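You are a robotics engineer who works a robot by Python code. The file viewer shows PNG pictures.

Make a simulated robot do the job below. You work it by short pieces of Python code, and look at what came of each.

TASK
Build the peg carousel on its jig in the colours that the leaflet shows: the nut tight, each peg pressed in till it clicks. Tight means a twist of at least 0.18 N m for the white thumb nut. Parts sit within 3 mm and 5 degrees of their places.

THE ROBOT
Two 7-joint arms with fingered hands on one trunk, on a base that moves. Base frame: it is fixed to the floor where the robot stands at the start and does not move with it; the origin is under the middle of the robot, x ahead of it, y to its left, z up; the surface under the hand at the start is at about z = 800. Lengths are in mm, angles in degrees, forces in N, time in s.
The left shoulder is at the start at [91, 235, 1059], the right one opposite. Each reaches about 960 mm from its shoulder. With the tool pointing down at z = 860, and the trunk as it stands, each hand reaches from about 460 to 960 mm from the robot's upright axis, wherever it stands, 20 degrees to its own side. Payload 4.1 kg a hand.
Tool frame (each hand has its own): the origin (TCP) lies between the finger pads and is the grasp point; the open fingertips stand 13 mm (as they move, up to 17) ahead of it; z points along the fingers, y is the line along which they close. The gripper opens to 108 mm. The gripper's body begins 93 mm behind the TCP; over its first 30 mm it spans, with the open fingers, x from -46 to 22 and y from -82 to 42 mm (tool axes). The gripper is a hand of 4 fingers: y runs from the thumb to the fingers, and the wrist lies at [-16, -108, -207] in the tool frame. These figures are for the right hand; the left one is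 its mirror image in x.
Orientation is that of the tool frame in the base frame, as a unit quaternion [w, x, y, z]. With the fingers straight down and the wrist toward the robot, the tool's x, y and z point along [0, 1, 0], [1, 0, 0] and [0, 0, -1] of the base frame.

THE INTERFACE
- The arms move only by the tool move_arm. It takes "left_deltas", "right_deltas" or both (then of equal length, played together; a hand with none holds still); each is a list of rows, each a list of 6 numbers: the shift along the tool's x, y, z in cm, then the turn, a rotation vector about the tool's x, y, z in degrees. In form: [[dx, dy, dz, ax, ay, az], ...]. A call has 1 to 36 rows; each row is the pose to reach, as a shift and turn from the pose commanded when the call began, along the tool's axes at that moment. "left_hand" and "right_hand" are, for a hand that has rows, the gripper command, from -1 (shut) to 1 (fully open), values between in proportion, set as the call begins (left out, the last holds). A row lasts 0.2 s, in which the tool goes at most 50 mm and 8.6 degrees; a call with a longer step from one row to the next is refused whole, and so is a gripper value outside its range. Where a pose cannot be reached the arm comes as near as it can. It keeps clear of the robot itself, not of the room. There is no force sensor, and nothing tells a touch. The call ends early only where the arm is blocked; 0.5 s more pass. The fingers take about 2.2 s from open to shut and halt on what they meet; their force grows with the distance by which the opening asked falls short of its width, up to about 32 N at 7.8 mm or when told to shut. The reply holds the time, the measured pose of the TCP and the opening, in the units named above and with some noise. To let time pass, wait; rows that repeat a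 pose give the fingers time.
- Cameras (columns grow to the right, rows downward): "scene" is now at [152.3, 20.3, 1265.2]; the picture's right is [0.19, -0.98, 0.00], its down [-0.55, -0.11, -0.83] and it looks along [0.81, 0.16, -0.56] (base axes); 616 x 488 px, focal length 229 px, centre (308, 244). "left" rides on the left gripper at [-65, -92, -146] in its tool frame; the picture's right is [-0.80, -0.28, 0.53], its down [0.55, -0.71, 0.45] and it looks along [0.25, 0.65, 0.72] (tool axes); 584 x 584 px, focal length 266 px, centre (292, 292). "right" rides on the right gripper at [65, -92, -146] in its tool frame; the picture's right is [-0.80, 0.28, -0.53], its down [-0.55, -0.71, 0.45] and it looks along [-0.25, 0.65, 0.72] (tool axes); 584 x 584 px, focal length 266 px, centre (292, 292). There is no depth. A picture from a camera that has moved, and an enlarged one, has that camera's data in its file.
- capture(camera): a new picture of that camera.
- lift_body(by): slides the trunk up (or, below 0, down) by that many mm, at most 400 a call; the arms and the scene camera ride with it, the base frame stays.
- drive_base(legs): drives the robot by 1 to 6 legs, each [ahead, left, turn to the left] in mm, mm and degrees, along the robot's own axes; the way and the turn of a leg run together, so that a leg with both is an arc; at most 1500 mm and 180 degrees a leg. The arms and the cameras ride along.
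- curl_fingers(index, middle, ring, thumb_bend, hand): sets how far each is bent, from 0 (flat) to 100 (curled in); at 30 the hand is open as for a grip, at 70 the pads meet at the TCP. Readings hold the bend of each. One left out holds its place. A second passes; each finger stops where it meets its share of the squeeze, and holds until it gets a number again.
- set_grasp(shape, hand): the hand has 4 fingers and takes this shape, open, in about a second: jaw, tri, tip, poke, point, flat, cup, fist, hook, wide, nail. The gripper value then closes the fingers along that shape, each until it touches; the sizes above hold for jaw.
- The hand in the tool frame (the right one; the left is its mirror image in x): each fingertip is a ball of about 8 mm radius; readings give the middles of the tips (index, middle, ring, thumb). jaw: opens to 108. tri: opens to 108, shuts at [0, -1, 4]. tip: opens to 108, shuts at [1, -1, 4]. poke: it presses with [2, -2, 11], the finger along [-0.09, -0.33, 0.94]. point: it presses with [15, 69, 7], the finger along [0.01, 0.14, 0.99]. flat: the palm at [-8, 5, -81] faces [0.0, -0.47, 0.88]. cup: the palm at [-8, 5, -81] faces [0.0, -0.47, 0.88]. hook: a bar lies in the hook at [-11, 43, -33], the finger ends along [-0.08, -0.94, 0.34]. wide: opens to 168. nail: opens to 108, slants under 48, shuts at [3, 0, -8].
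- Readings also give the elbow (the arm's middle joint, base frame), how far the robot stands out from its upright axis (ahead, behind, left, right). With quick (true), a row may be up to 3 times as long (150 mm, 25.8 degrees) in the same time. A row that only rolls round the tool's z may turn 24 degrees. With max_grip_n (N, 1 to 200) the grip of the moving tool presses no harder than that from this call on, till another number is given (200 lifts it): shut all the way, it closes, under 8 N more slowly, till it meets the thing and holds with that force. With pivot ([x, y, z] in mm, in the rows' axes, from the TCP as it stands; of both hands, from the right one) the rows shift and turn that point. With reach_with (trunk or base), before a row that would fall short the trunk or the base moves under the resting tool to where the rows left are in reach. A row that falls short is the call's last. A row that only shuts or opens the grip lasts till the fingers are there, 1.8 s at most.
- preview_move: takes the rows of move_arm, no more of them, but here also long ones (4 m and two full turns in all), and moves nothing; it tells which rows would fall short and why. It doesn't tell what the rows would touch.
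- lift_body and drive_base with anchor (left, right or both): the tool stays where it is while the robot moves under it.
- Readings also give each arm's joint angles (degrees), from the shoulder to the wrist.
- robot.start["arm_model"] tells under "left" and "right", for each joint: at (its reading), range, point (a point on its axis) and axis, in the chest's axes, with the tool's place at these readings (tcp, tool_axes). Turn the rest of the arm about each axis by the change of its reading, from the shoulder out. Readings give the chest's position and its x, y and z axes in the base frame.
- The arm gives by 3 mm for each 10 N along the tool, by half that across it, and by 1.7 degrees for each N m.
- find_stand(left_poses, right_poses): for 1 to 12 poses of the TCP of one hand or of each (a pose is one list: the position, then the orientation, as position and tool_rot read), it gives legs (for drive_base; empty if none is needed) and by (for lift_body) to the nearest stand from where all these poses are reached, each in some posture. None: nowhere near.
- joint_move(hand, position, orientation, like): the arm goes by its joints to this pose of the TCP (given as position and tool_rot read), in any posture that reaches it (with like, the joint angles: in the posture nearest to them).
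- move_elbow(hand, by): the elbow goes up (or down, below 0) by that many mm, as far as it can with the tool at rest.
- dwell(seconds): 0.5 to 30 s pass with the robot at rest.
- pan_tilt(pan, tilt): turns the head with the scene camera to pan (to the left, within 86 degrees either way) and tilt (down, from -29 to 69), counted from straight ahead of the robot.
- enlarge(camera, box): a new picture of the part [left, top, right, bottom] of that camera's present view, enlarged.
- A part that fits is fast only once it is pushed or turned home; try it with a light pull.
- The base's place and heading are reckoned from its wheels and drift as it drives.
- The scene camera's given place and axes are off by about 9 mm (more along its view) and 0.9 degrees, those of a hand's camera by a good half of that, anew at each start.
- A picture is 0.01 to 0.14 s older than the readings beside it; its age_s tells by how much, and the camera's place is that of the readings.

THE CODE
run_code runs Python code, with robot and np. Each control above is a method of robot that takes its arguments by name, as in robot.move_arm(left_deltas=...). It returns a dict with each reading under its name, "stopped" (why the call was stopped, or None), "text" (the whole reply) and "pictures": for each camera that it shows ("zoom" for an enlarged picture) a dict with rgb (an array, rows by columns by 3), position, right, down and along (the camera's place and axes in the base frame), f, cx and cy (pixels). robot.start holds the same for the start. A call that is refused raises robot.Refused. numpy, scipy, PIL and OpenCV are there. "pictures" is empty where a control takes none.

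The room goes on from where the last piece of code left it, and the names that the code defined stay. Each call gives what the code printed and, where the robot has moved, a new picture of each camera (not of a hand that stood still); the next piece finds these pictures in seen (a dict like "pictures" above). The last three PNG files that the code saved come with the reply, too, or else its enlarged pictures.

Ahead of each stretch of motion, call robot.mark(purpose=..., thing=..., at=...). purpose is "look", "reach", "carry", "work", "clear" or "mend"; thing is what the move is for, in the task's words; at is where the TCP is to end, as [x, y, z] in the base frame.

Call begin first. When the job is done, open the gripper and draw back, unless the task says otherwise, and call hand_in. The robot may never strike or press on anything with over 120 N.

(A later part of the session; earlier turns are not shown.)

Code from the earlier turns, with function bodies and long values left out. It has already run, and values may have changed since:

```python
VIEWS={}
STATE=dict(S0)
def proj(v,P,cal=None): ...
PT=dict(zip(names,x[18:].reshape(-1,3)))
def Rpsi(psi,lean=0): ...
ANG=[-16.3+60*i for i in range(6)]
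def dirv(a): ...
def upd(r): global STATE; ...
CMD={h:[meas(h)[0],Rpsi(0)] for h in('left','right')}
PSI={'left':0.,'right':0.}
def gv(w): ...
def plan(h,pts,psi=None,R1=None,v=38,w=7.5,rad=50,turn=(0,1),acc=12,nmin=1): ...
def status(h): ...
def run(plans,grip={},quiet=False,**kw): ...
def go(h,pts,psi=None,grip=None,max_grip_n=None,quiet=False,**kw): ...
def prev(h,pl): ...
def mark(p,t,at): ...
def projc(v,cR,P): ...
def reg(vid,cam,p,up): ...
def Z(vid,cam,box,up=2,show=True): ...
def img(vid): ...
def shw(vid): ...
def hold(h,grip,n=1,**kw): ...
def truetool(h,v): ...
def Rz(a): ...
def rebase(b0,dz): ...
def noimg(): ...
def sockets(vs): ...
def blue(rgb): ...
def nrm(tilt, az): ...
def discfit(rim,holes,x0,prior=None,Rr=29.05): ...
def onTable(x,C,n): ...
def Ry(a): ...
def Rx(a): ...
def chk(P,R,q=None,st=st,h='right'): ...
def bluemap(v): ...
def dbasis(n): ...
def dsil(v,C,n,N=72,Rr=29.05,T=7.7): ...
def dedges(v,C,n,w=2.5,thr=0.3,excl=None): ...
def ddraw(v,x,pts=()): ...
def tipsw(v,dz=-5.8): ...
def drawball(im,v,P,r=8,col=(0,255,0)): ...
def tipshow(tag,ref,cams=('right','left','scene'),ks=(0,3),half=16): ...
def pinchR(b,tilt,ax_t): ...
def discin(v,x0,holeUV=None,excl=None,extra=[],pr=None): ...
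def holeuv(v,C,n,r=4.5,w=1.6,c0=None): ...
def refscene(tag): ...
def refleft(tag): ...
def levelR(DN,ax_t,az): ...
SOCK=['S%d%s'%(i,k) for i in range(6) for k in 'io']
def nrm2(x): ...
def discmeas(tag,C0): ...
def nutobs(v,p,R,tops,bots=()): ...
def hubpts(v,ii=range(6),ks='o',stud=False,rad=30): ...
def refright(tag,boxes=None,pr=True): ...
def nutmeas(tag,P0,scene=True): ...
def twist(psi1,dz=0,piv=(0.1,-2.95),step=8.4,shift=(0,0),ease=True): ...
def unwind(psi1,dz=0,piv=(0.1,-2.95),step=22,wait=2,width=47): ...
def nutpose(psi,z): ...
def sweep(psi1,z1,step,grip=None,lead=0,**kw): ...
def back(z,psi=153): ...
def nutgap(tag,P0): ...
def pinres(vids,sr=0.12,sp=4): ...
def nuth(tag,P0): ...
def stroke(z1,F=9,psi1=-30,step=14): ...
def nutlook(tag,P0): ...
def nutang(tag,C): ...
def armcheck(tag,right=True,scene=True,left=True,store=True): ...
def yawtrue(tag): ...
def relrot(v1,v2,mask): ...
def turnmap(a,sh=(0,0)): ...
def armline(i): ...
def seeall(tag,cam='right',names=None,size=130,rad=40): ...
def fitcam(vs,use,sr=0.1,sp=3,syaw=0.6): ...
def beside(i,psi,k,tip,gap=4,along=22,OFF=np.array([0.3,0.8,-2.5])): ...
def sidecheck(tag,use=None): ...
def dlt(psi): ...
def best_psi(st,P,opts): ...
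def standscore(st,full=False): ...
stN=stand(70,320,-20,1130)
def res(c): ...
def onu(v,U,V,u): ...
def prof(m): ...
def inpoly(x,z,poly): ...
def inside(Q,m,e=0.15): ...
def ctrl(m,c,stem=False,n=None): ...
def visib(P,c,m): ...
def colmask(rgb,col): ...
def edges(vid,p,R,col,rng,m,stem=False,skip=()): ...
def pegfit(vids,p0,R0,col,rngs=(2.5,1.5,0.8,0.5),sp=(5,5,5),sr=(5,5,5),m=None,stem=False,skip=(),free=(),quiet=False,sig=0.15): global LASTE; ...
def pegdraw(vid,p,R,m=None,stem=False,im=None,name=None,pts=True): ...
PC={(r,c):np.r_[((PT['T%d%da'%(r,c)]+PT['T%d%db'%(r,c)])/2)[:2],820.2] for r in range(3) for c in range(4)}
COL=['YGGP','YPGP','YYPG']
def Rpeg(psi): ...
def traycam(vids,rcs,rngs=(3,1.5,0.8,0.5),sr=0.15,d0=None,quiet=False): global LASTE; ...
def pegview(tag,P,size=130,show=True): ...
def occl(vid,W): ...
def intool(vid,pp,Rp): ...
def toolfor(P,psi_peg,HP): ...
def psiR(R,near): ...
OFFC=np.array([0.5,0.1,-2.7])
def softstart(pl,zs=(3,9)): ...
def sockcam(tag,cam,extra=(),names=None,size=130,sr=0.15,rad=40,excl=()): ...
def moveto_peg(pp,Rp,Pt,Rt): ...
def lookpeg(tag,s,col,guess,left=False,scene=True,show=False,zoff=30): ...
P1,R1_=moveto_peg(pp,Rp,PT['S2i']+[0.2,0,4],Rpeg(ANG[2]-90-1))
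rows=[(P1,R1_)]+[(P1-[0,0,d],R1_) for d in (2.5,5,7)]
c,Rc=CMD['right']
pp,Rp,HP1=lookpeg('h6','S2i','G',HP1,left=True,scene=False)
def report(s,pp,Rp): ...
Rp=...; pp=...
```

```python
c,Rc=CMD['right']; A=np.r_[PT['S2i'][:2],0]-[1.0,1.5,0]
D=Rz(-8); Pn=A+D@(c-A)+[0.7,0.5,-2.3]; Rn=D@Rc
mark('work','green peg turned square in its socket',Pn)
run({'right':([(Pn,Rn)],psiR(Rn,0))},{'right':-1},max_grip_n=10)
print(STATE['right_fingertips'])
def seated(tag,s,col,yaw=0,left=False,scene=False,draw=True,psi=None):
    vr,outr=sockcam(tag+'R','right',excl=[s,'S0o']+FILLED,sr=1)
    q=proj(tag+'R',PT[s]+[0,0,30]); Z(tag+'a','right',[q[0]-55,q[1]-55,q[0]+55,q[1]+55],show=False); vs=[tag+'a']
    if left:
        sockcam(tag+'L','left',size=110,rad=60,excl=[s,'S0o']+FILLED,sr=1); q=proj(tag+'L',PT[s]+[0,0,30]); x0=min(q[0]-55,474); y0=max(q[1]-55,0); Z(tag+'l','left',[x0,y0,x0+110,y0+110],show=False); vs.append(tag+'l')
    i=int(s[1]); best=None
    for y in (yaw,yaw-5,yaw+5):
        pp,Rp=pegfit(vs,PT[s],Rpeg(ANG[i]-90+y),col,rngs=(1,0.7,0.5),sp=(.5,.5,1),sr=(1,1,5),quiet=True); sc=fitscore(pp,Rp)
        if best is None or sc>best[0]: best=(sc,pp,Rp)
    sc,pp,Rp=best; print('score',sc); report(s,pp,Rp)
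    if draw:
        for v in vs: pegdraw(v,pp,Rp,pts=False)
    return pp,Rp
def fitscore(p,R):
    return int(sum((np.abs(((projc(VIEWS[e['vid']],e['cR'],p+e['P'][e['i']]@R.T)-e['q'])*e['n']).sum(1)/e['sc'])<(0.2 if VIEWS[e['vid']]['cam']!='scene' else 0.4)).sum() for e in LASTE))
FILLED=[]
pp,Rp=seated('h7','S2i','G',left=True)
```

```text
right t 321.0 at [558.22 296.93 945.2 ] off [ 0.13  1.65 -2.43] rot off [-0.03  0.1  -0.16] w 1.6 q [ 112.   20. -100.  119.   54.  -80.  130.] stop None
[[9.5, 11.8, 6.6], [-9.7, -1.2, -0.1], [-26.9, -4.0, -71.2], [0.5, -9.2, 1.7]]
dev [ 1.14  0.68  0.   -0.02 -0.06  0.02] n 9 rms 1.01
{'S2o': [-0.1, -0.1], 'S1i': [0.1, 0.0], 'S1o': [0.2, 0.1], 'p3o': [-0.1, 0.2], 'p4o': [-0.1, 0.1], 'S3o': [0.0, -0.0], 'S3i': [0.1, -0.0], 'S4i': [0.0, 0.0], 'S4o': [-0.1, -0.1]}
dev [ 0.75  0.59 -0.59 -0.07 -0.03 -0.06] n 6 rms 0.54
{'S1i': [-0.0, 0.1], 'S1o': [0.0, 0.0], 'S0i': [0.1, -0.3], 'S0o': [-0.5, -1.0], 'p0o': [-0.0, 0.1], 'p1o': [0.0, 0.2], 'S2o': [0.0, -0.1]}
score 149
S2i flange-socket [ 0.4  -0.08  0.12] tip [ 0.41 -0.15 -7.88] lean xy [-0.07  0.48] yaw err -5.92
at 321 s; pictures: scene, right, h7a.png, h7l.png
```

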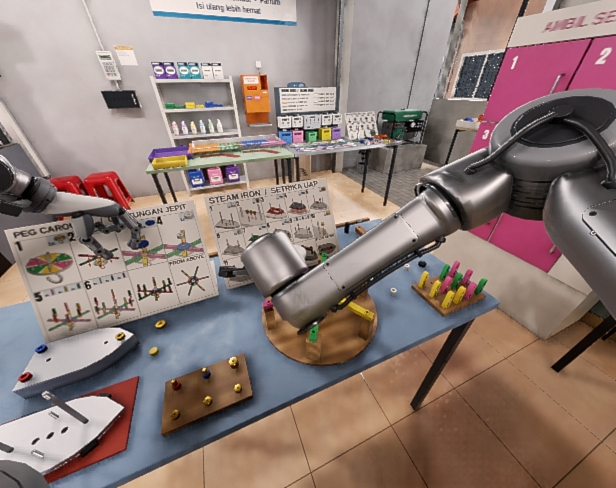

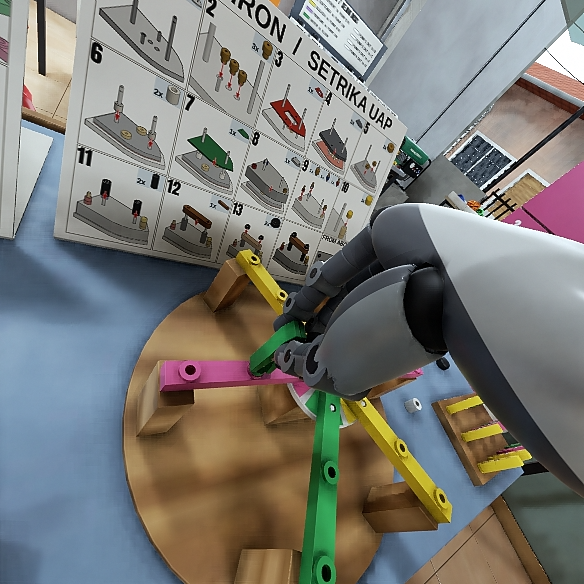

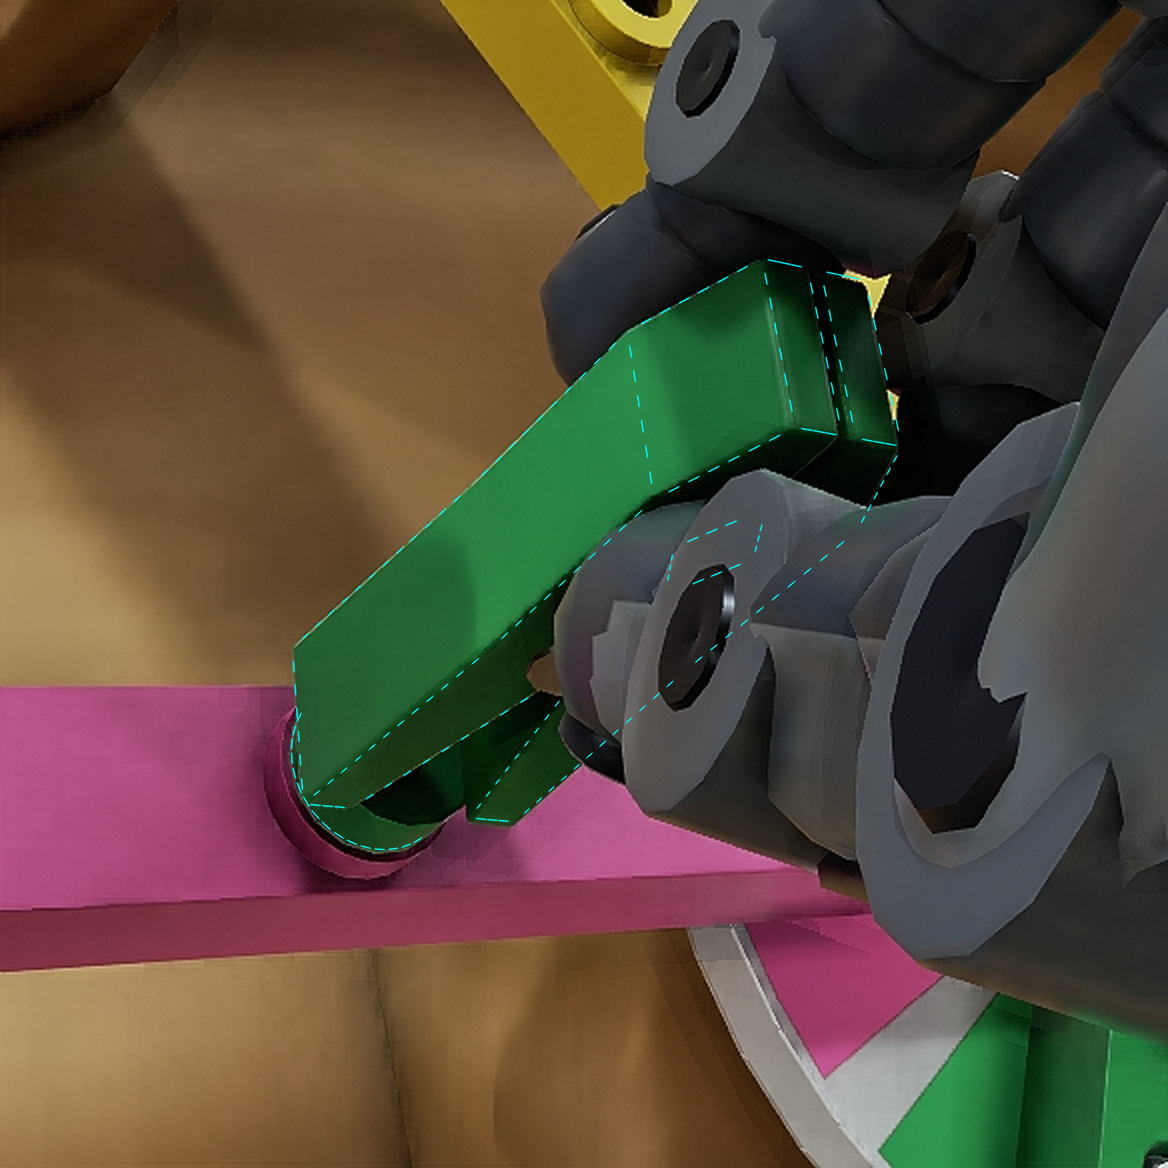

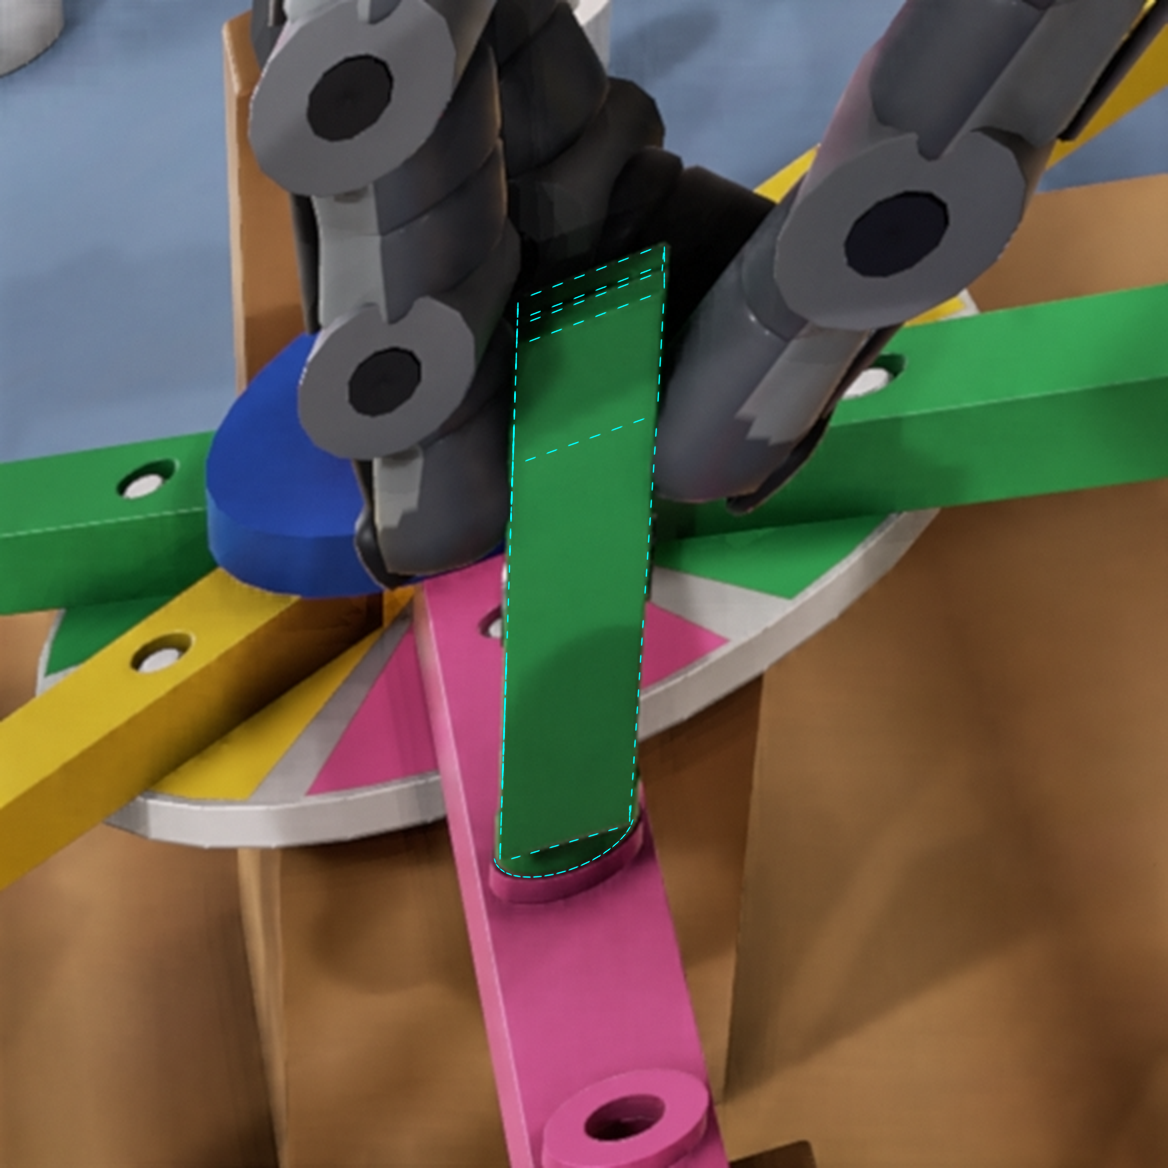

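```python
c,Rc=CMD['right']; p,R=truetool('right','h7a'); A=np.r_[(pp-(p-c))[:2],0]
D=Rz(6); Pn=A+D@(c-A); Rn=D@Rc
mark('work','green peg turned square in its socket',Pn)
run({'right':([(Pn,Rn)],psiR(Rn,0))})
print(STATE['right_fingertips'])
pp,Rp=seated('h8','S2i','G',left=True,draw=False); noimg()
```

```text
right t 321.7 at [559.02 295.52 946.  ] off [ 0.72  0.48 -1.63] rot off [-0.2   0.16 -0.02] w 2.0 q [ 112.   22. -101.  120.   50.  -76.  126.] stop None
[[10.9, 11.5, 6.1], [-9.9, 1.4, -0.2], [-26.9, -4.0, -71.2], [0.6, -8.9, 3.0]]
dev [ 0.96  1.13 -0.34  0.06  0.04 -0.31] n 9 rms 1.07
{'S2o': [-0.0, -0.1], 'S1o': [0.2, 0.2], 'p3o': [-0.1, 0.2], 'p4o': [-0.0, 0.2], 'S3i': [0.1, -0.1], 'S4i': [0.0, 0.1], 'S5i': [0.1, -0.0], 'S5o': [0.0, -0.1], 'S4o': [-0.1, 0.0]}
dev [ 0.54  1.12 -0.29 -0.11 -0.05 -0.25] n 7 rms 0.71
{'S1i': [-0.1, 0.1], 'S1o': [-0.1, 0.1], 'S0i': [0.1, -0.3], 'S0o': [-0.4, -1.2], 'p0o': [0.1, -0.0], 'p1o': [0.1, 0.2], 'p3o': [-0.1, 0.1], 'S2o': [0.0, -0.1]}
score 123
S2i flange-socket [-0.08 -0.22  0.07] tip [-0.12 -0.22 -7.93] lean xy [0.3  0.01] yaw err 0.03
at 322 s; pictures: scene, right, none.png
```

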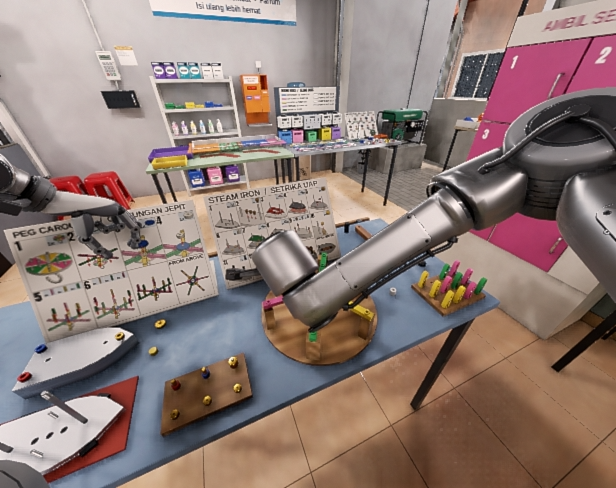

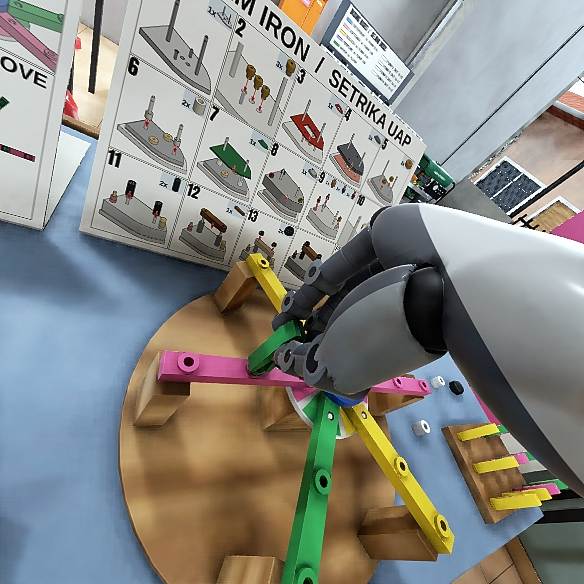

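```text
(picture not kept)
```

```python
FILLED=['S2i']
c,Rc=CMD['right']
pl=plan('right',[c+[0,0,55],c+[10,-50,65]],5,R1=Rpsi(5),v=30,acc=10,rad=25,turn=(0.3,1))
pl=([(c,Rc)]*3+pl[0],pl[1])
mark('clear','green peg',pl[0][-1][0])
run({'right':pl},{'right':gv(50)})
r=upd(robot.set_grasp(shape='tip',hand='right')); status('right'); print(STATE['right_fingertips'],STATE['right_bend'])
vr,o=sockcam('h9R','right',excl=['S0o']+FILLED,sr=0.3)
q=proj('h9R',PT['S2i']+[0,0,30]); Z('h9a','right',[q[0]-55,q[1]-55,q[0]+55,q[1]+55],show=False)
pp,Rp=pegfit(['h9a'],PT['S2i'],Rpeg(ANG[2]-90),'G',rngs=(1.5,1,0.6,0.5),sp=(.5,.5,.5),sr=(1,1,5)); report('S2i',pp,Rp); pegdraw('h9a',pp,Rp,pts=False);
```

```text
right t 325.6 at [ 569.01  246.7  1011.  ] off [ 0.72  1.66 -1.63] rot off [-0.08  0.08 -0.1 ] w 49.5 q [114.  36. -97. 117.  67. -58.  93.] stop None
right t 326.5 at [ 568.81  246.5  1011.  ] off [ 0.51  1.46 -1.63] rot off [-0.08  0.08 -0.1 ] w 104.3 q [114.  36. -97. 117.  67. -58.  93.] stop None
[[0.3, 61.2, 2.7], [-10.1, -3.6, -48.2], [-26.9, -7.1, -59.5], [-7.0, -61.0, 1.5]] [30.0, 91.0, 95.0, 33.0]
dev [ 0.03  0.46 -1.31 -0.02 -0.11 -0.18] n 13 rms 0.97
{'S2o': [0.0, -0.1], 'S3o': [-0.0, -0.1], 'S3i': [0.1, -0.0], 'p3o': [-0.0, 0.1], 'S0i': [0.2, -0.1], 'p0o': [0.0, 0.1], 'p1o': [0.0, 0.1], 'p2o': [-0.0, 0.1], 'p5o': [-0.0, -0.0], 'S1i': [-0.1, 0.1], 'S1o': [0.0, 0.1], 'S4i': [-0.0, 0.0], 'S4o': [-0.2, 0.0]}
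pegfit n [149] med 0.06 dx [-0.01  0.04  0.48 -1.64  0.02  1.45] sd [0.06 0.14 0.45 0.1  0.06 0.2 ] {}
S2i flange-socket [0.03 0.02 0.48] tip [-0.19 -0.03 -7.52] lean xy [1.6  0.36] yaw err 1.45
at 327 s; pictures: scene, right, h9a.png
```

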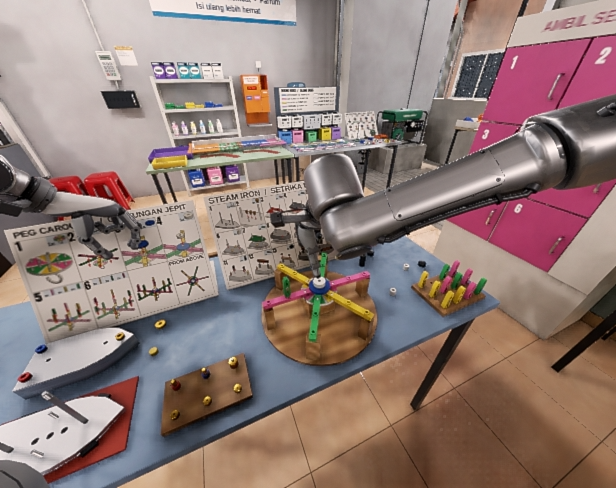

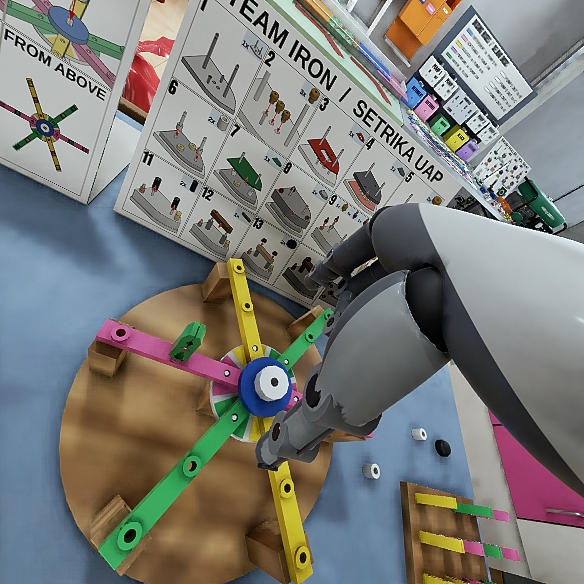

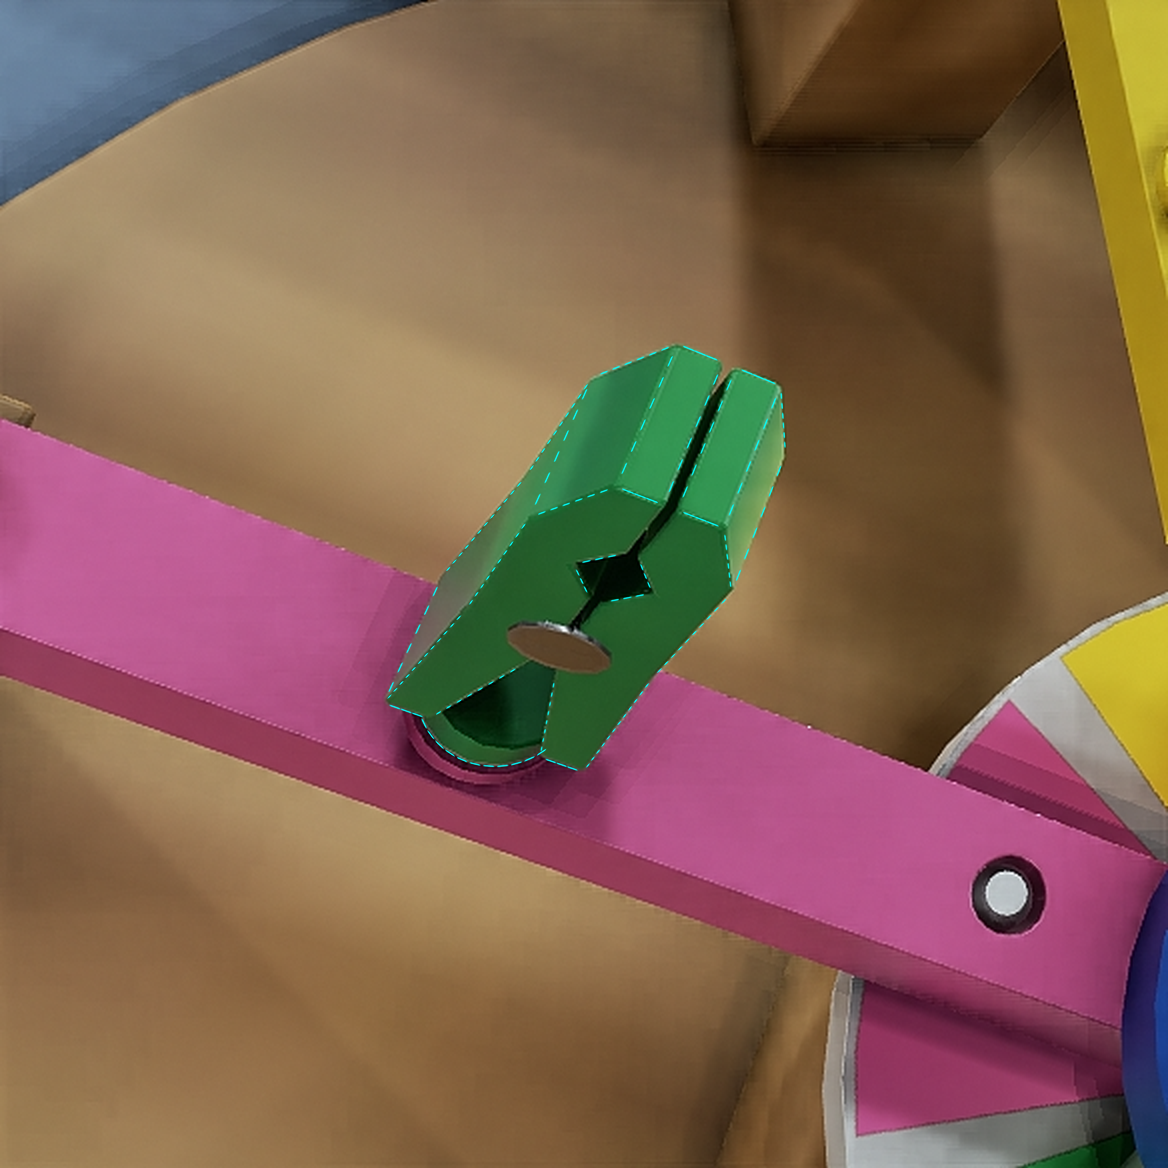

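```python
sockcam('h9S','scene',size=103,names=SOCK,excl=['S0o']+FILLED,sr=0.2); q=proj('h9S',PT['S2i']+[0,0,30]); Z('h9s','scene',[q[0]-51,q[1]-41,q[0]+52,q[1]+41],show=False)
sockcam('h9L','left',size=110,rad=60,excl=['S0o']+FILLED,sr=0.2); q=proj('h9L',PT['S2i']+[0,0,25]); x0=min(q[0]-49,486); y0=max(q[1]-49,0); Z('h9l','left',[x0,y0,x0+98,y0+98],show=False)
for vs in (['h9a','h9l','h9s'],['h9l','h9s'],['h9a','h9l']):
    pp,Rp=pegfit(vs,PT['S2i'],Rpeg(ANG[2]-90),'G',rngs=(1.5,1,0.6,0.5),sp=(.5,.5,.5),sr=(1,1,5)); report('S2i',pp,Rp)
shw('h9l'); shw('h9s')
```

```text
dev [-2.6   0.79 -1.7   0.05 -0.02 -0.05] n 10 rms 0.27
{'S0i': [0.1, -0.0], 'S1i': [-0.2, 0.1], 'S1o': [-0.1, 0.1], 'S2o': [0.0, -0.1], 'S3i': [0.1, -0.0], 'S3o': [0.1, -0.0], 'S5i': [0.1, -0.0], 'S5o': [0.0, -0.2], 'S4i': [-0.1, 0.1], 'S4o': [-0.1, 0.1]}
dev [-1.06  0.43  0.44  0.01 -0.09 -0.05] n 11 rms 1.0
{'S1i': [-0.1, 0.0], 'S1o': [-0.1, -0.0], 'S0i': [0.2, -0.1], 'S0o': [-0.3, -0.8], 'p0o': [0.1, 0.2], 'p1o': [0.1, 0.2], 'S5i': [-0.0, -0.0], 'S5o': [-0.1, -0.3], 'p4o': [0.0, 0.1], 'p3o': [-0.0, 0.2], 'S2o': [-0.0, -0.4], 'S4i': [-0.0, -0.1]}
pegfit n [148, 106, 161] med 0.06 dx [ 0.02  0.    0.39 -1.64 -0.03  0.96] sd [0.04 0.04 0.03 0.04 0.06 0.17] {}
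S2i flange-socket [ 0.01 -0.02  0.39] tip [-0.22 -0.08 -7.61] lean xy [1.59 0.4 ] yaw err 0.96
pegfit n [113, 122] med 0.07 dx [ 0.18 -0.29  0.19 -1.57 -0.09 -2.12] sd [0.11 0.04 0.06 0.06 0.14 0.19] {}
S2i flange-socket [-0.24 -0.24  0.19] tip [-0.46 -0.29 -7.81] lean xy [1.52 0.4 ] yaw err -2.12
pegfit n [137, 116] med 0.11 dx [ 0.09 -0.04  0.37 -1.64 -0.11  0.47] sd [0.04 0.03 0.03 0.04 0.06 0.15] {}
S2i flange-socket [-0.02 -0.1   0.37] tip [-0.24 -0.16 -7.62] lean xy [1.58 0.47] yaw err 0.47
at 327 s; pictures: h9l.png, h9s.png
```

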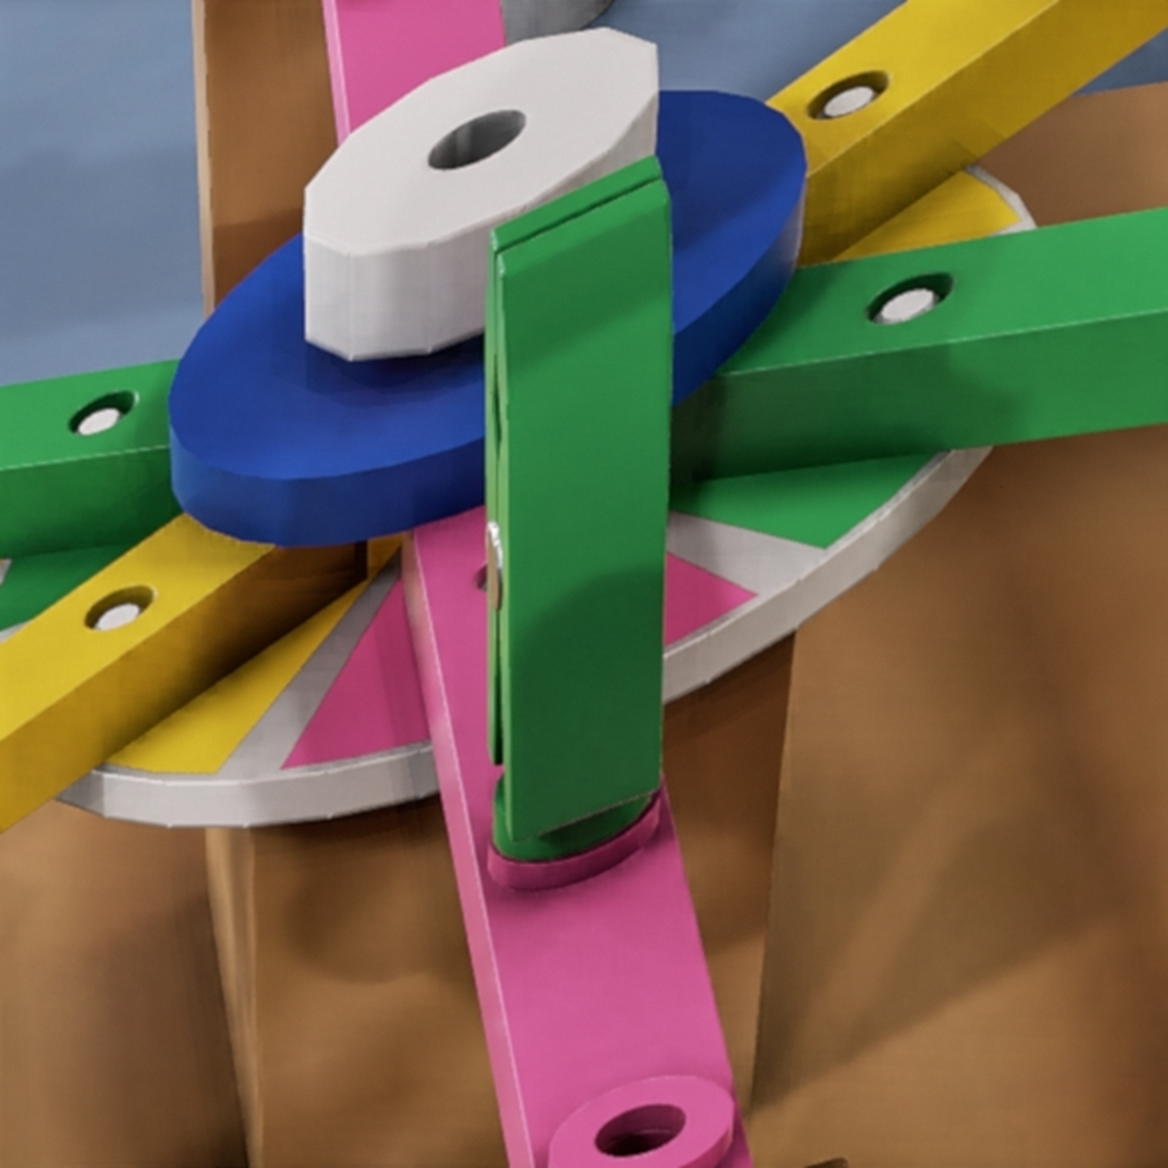

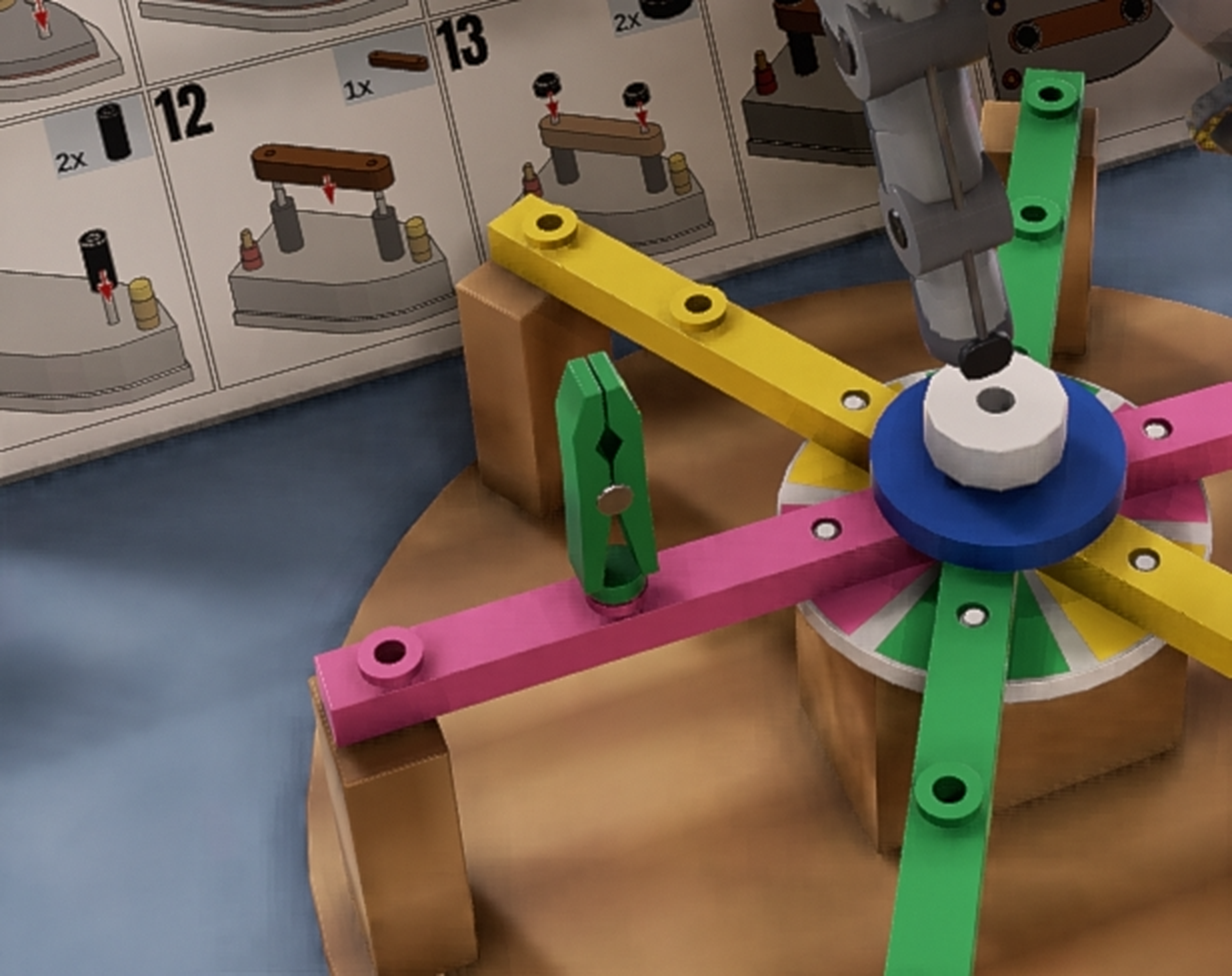

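```python
OFFT=np.array([-1.7,0.3,-2.1]); rc=(0,3)
G=PC[rc]+1.0*dirv(13.7); G[2]=900; G=G-OFFT
pl=plan('right',[[G[0]-15,G[1]+110,985],[G[0],G[1],935],G],13.7,v=45,rad=70); prev('right',pl)
mark('reach','pink peg for the inner socket of a yellow arm',G)
run({'right':pl},{'right':gv(23)})
print(STATE['right_fingertips'])
TRAY=[k for k in PC if k!=(0,1)]
def traylook(tag,rc,held=False):
    p=robot.capture(camera='right')['pictures']['right']; reg(tag,'right',p,1); q=proj(tag,PC[rc]+[0,0,30])
    Z(tag+'a','right',[q[0]-55,q[1]-55,q[0]+55,q[1]+55],show=False)
    oth=[k for k in TRAY if k!=rc and np.all((proj(tag,PC[k]+[0,0,30])>25)&(proj(tag,PC[k]+[0,0,30])<560))]
    oth=sorted(oth,key=lambda k:np.linalg.norm(PC[k]-PC[rc]))[:6]
    if not held: oth=[rc]+oth
    if len(oth):
        Q=np.array([proj(tag,PC[k]+[0,0,z]) for k in oth for z in(0,60)]); lo=Q.min(0)-18; hi=Q.max(0)+18; s=min(max(hi-lo),584); x0=np.clip((lo+hi)/2-s/2,0,584-s)
        Z(tag+'b','right',[x0[0],x0[1],x0[0]+s,x0[1]+s],show=False); traycam([tag+'b'],oth)
    p,R=truetool('right',tag+'a'); print('true-cmd',(p-CMD['right'][0]).round(2))
    best=None
    for y in ((0,-6,6) if held else (0,)):
        pp,Rp=pegfit([tag+'a'],PC[rc],Rpeg(13.7+y),COL[rc[0]][rc[1]],rngs=(1.5,1,0.7,0.5),sp=(1,1,0.3),sr=(2,2,6),quiet=True); sc=fitscore(pp,Rp)
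        if best is None or sc>best[0]: best=(sc,pp,Rp)
    sc,pp,Rp=best; print('score',sc,'peg moved',(pp-PC[rc]).round(2)); hp=intool(tag+'a',pp,Rp); pegdraw(tag+'a',pp,Rp,pts=False)
    return pp,Rp,hp
pp,Rp,hp=traylook('i1',rc)
im=img('i1a')
for T in tipsw('i1a')[[0,3]]: drawball(im,'i1a',T)
pegdraw('i1a',pp,Rp,im=im,pts=False);
Z('i1s','scene',[415,225,518,307]);
```

```text
16 rows; every row is in reach
right fingertips at the last pose, as now bent (base frame): [[694.0, -232.0, 898.0], [633.0, -257.0, 949.0], [634.0, -275.0, 961.0], [577.0, -268.0, 899.0]]
right t 330.3 at [ 637.49 -251.45  900.1 ] off [-1.79 -1.54 -2.  ] rot off [-0.11  0.23 -0.02] w 21.6 q [ 88.  61. -94.  74. 110. -38.  -9.] stop None
[[-0.4, 19.8, 4.7], [-9.3, -3.9, -50.8], [-26.9, -7.1, -59.5], [-1.5, -21.3, 4.4]]
traycam dev [-0.47  0.59 -0.48  0.03 -0.21 -0.01] n [161, 143, 166, 84, 65, 106, 136] med 0.10
true-cmd [-1.73 -0.88 -2.12]
score 142 peg moved [-0.21  0.1   0.4 ]
flange in tool [ 1.38 -0.82 79.38] grip point [ 1.23 -0.84 34.38] tilt xyz [-0.02  0.19 -0.02]
at 330 s; pictures: scene, right, i1a.png, i1s.png
```

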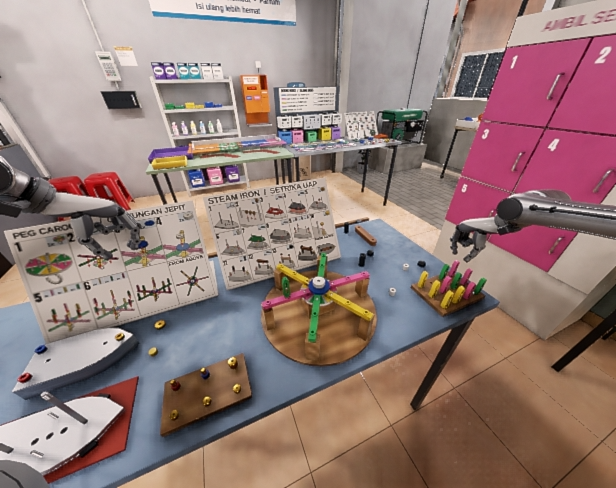

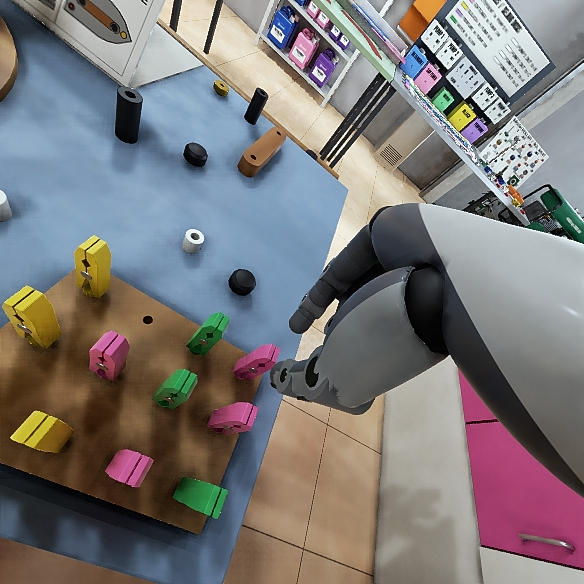

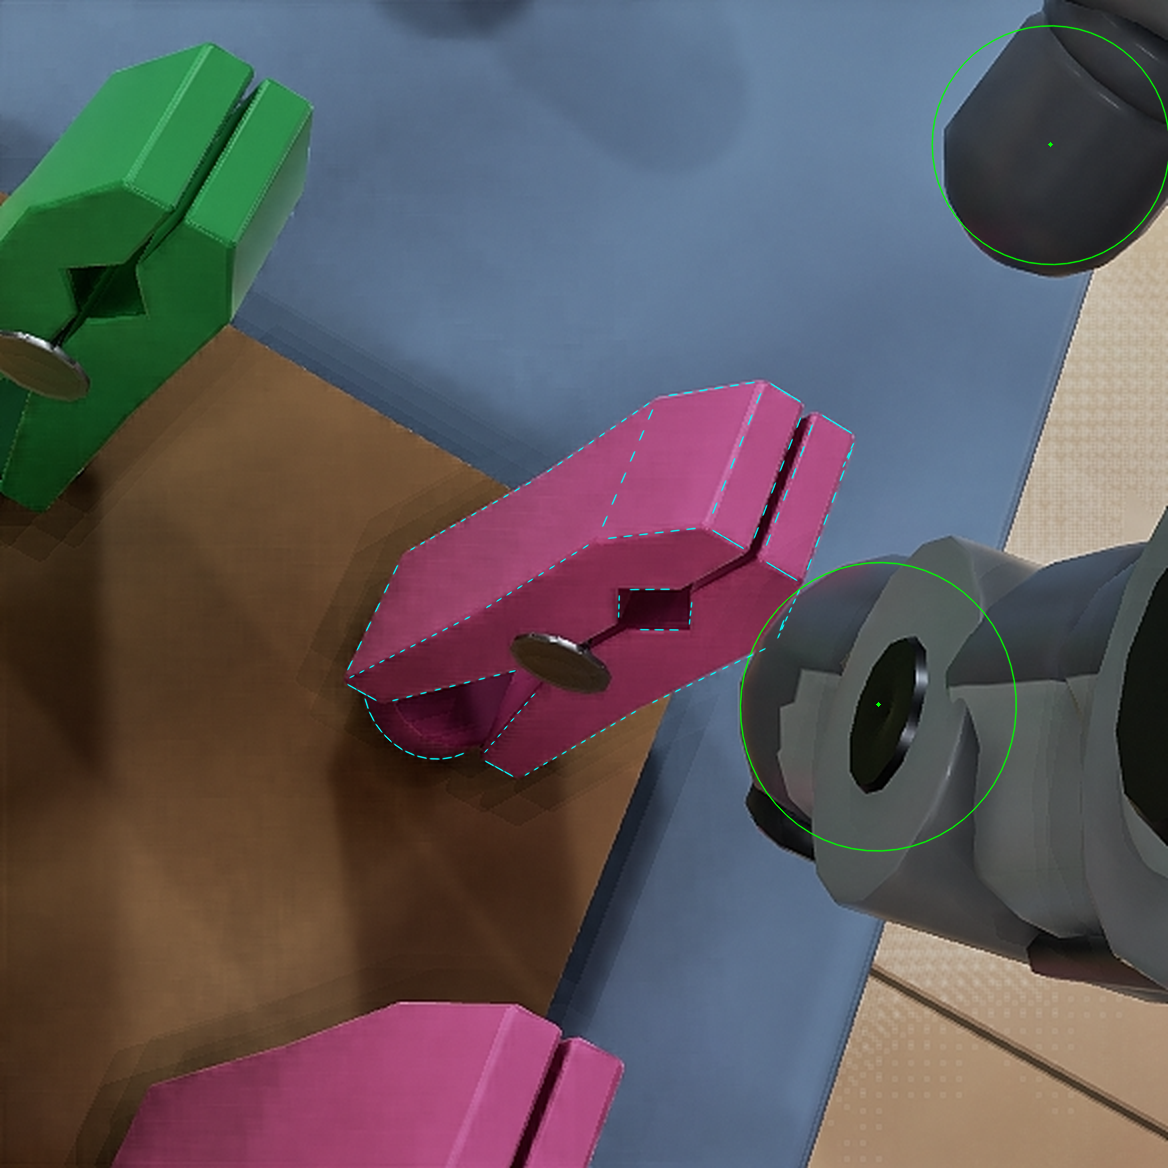

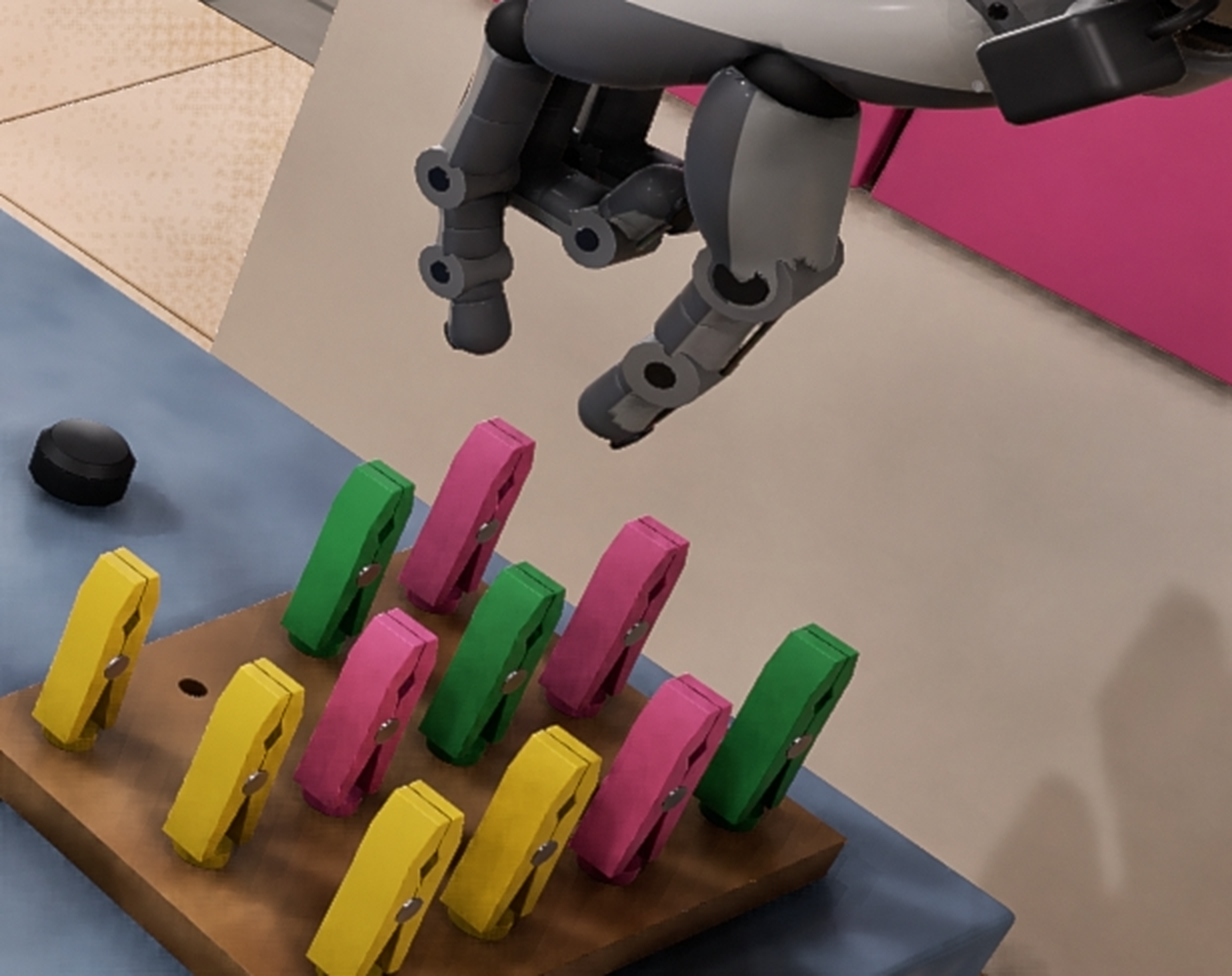

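```python
p,R=truetool('right','i1a'); OFFT=p-CMD['right'][0]
T=pp-R@np.array([-0.3,-1.5,0]); T[2]=864.2
mark('reach','pink peg',T)
go('right',[[*(T-OFFT)[:2],886],T-OFFT],13.7,grip=gv(19),v=14,acc=6,rad=8)
print(STATE['right_fingertips'])
hold('right',-1,1,max_grip_n=20)
pp,Rp,HP=traylook('i2',rc,held=True)
```

```text
right t 331.5 at [ 639.5  -248.66  864.4 ] off [-0.02 -0.44 -1.92] rot off [-0.09  0.07 -0.02] w 16.4 q [ 84.  59. -94.  74. 109. -36.  -8.] stop None
[[0.7, 17.1, 4.6], [-9.3, -3.9, -50.8], [-26.6, -7.1, -59.7], [-0.6, -17.6, 3.3]]
right t 332.8 at [ 639.4  -248.76  864.6 ] off [-0.12 -0.54 -1.72] rot off [-0.09  0.07 -0.02] w 7.5 q [ 85.  59. -94.  74. 109. -35.  -8.] stop None
[[1.3, 9.3, 4.7], [-9.3, -4.2, -56.5], [-27.2, -7.3, -65.1], [0.3, -13.2, 3.2]] [69.0, 96.0, 99.0, 66.0]
traycam dev [-0.62  0.06  0.58  0.01 -0.09 -0.03] n [156, 164, 85, 70, 99, 144] med 0.11
true-cmd [-0.53 -0.52 -0.98]
score 102 peg moved [-1.05  0.62  1.89]
flange in tool [ 0.39 -3.44 43.26] grip point [ 0.31 -2.88 -1.74] tilt xyz [ 0.72  0.12 -1.81]
at 333 s; pictures: scene, right, i2a.png
```

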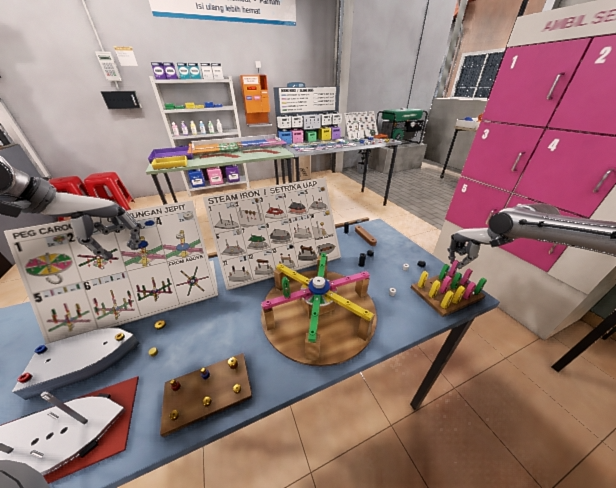

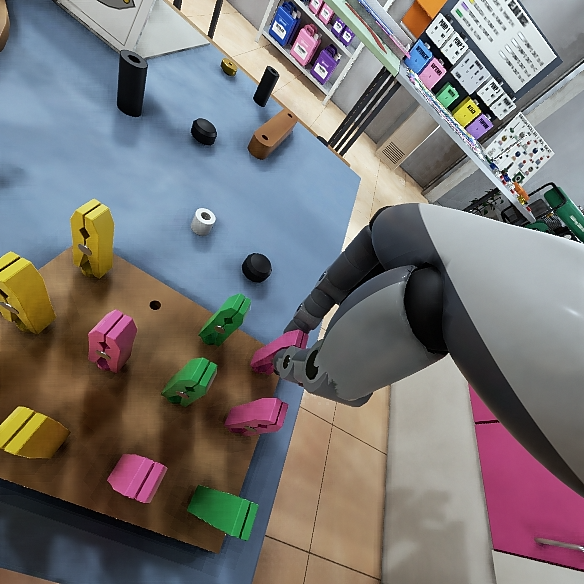

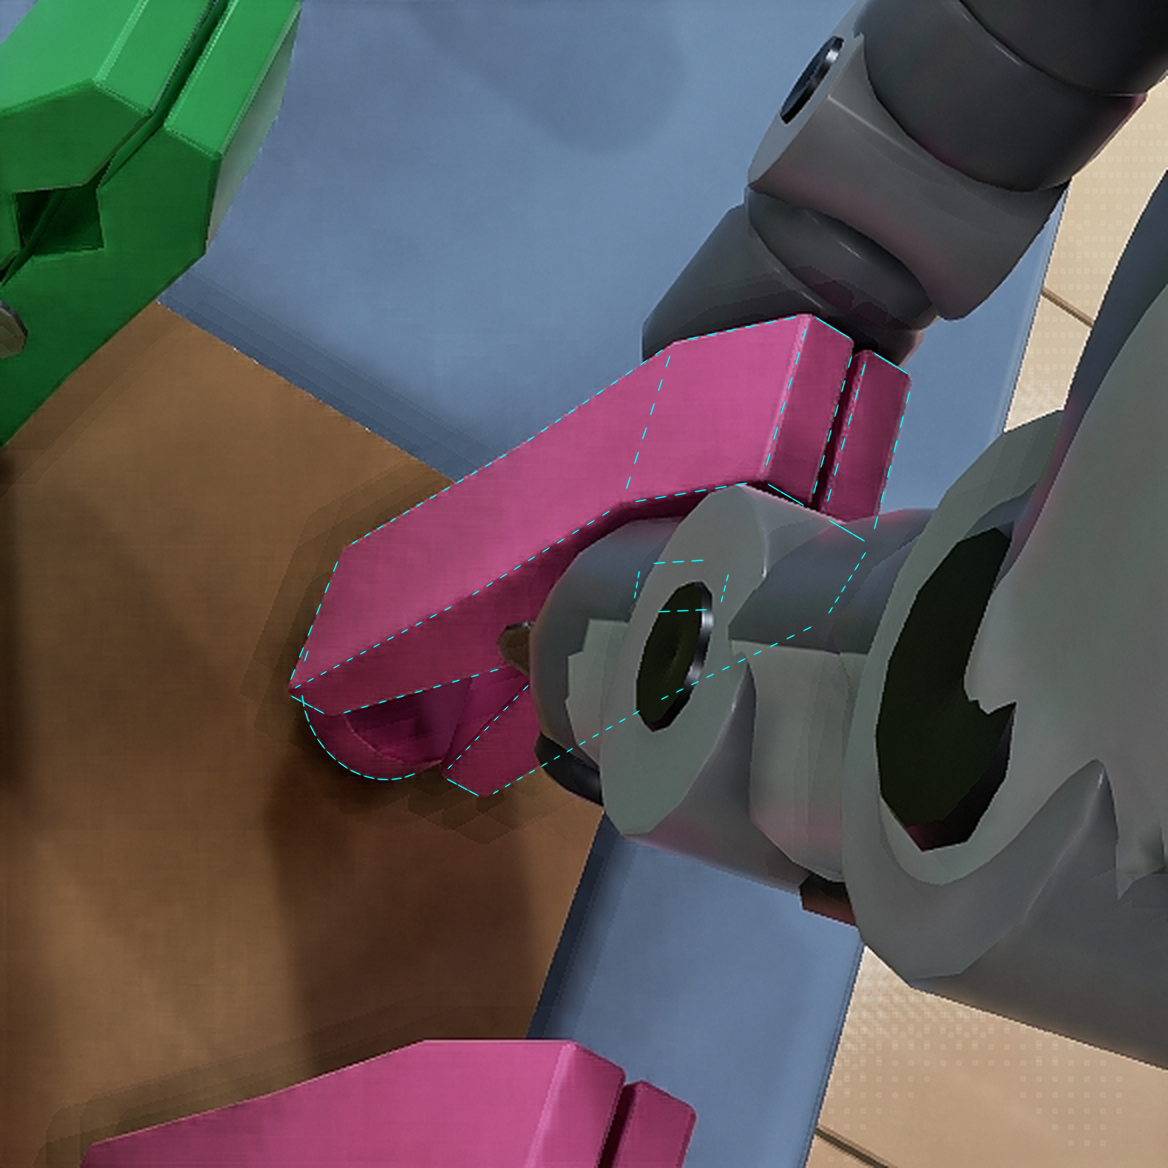

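```python
def carryplan(s,HP,psi_peg,zt=990,hov=14,off=None,via=()):
    H_,RH=toolfor(PT[s]+[0,0,hov],psi_peg,HP); off=OFFC if off is None else np.array(off)
    c0=CMD['right'][0]
    pl=plan('right',[[c0[0],c0[1],zt]]+[list(v) for v in via]+[[*(H_-off)[:2],zt+5],H_-off],psiR(RH,psi_peg),R1=RH,v=42,acc=10,rad=50,turn=(0.18,0.85))
    return softstart(pl),H_
OFFC=np.array([1.0,1.2,-2.7])
pl,H_=carryplan('S1i',HP,ANG[1]-90,zt=992); print(np.array([p for p,R in pl[0]]).round(0).T); prev('right',pl)
chk(H_,pl[0][-1][1],q=np.array(STATE['right_joint angles']),st=stN);
```

```text
[[ 640.  640.  640.  640.  640.  640.  640.  641.  642.  643.  644.  644.  645.  646.  647.  647.  648.  649.  649.  649.  649.]
 [-248. -248. -248. -248. -248. -235. -196. -155. -114.  -73.  -32.    8.   50.   91.  132.  173.  214.  247.  266.  268.  268.]
 [ 869.  875.  886.  910.  943.  980.  993.  993.  993.  994.  994.  994.  995.  995.  996.  996.  996.  994.  981.  966.  962.]]
21 rows; every row is in reach
right fingertips at the last pose, as now bent (base frame): [[652.0, 265.0, 956.0], [635.0, 269.0, 1017.0], [620.0, 260.0, 1025.0], [637.0, 281.0, 956.0]]
err 0.0 marg 28 [110.   8. -97.  81.  79. -87. 125.] elbow [ 437. -107.  123.]
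at 333 s; pictures: scene
```

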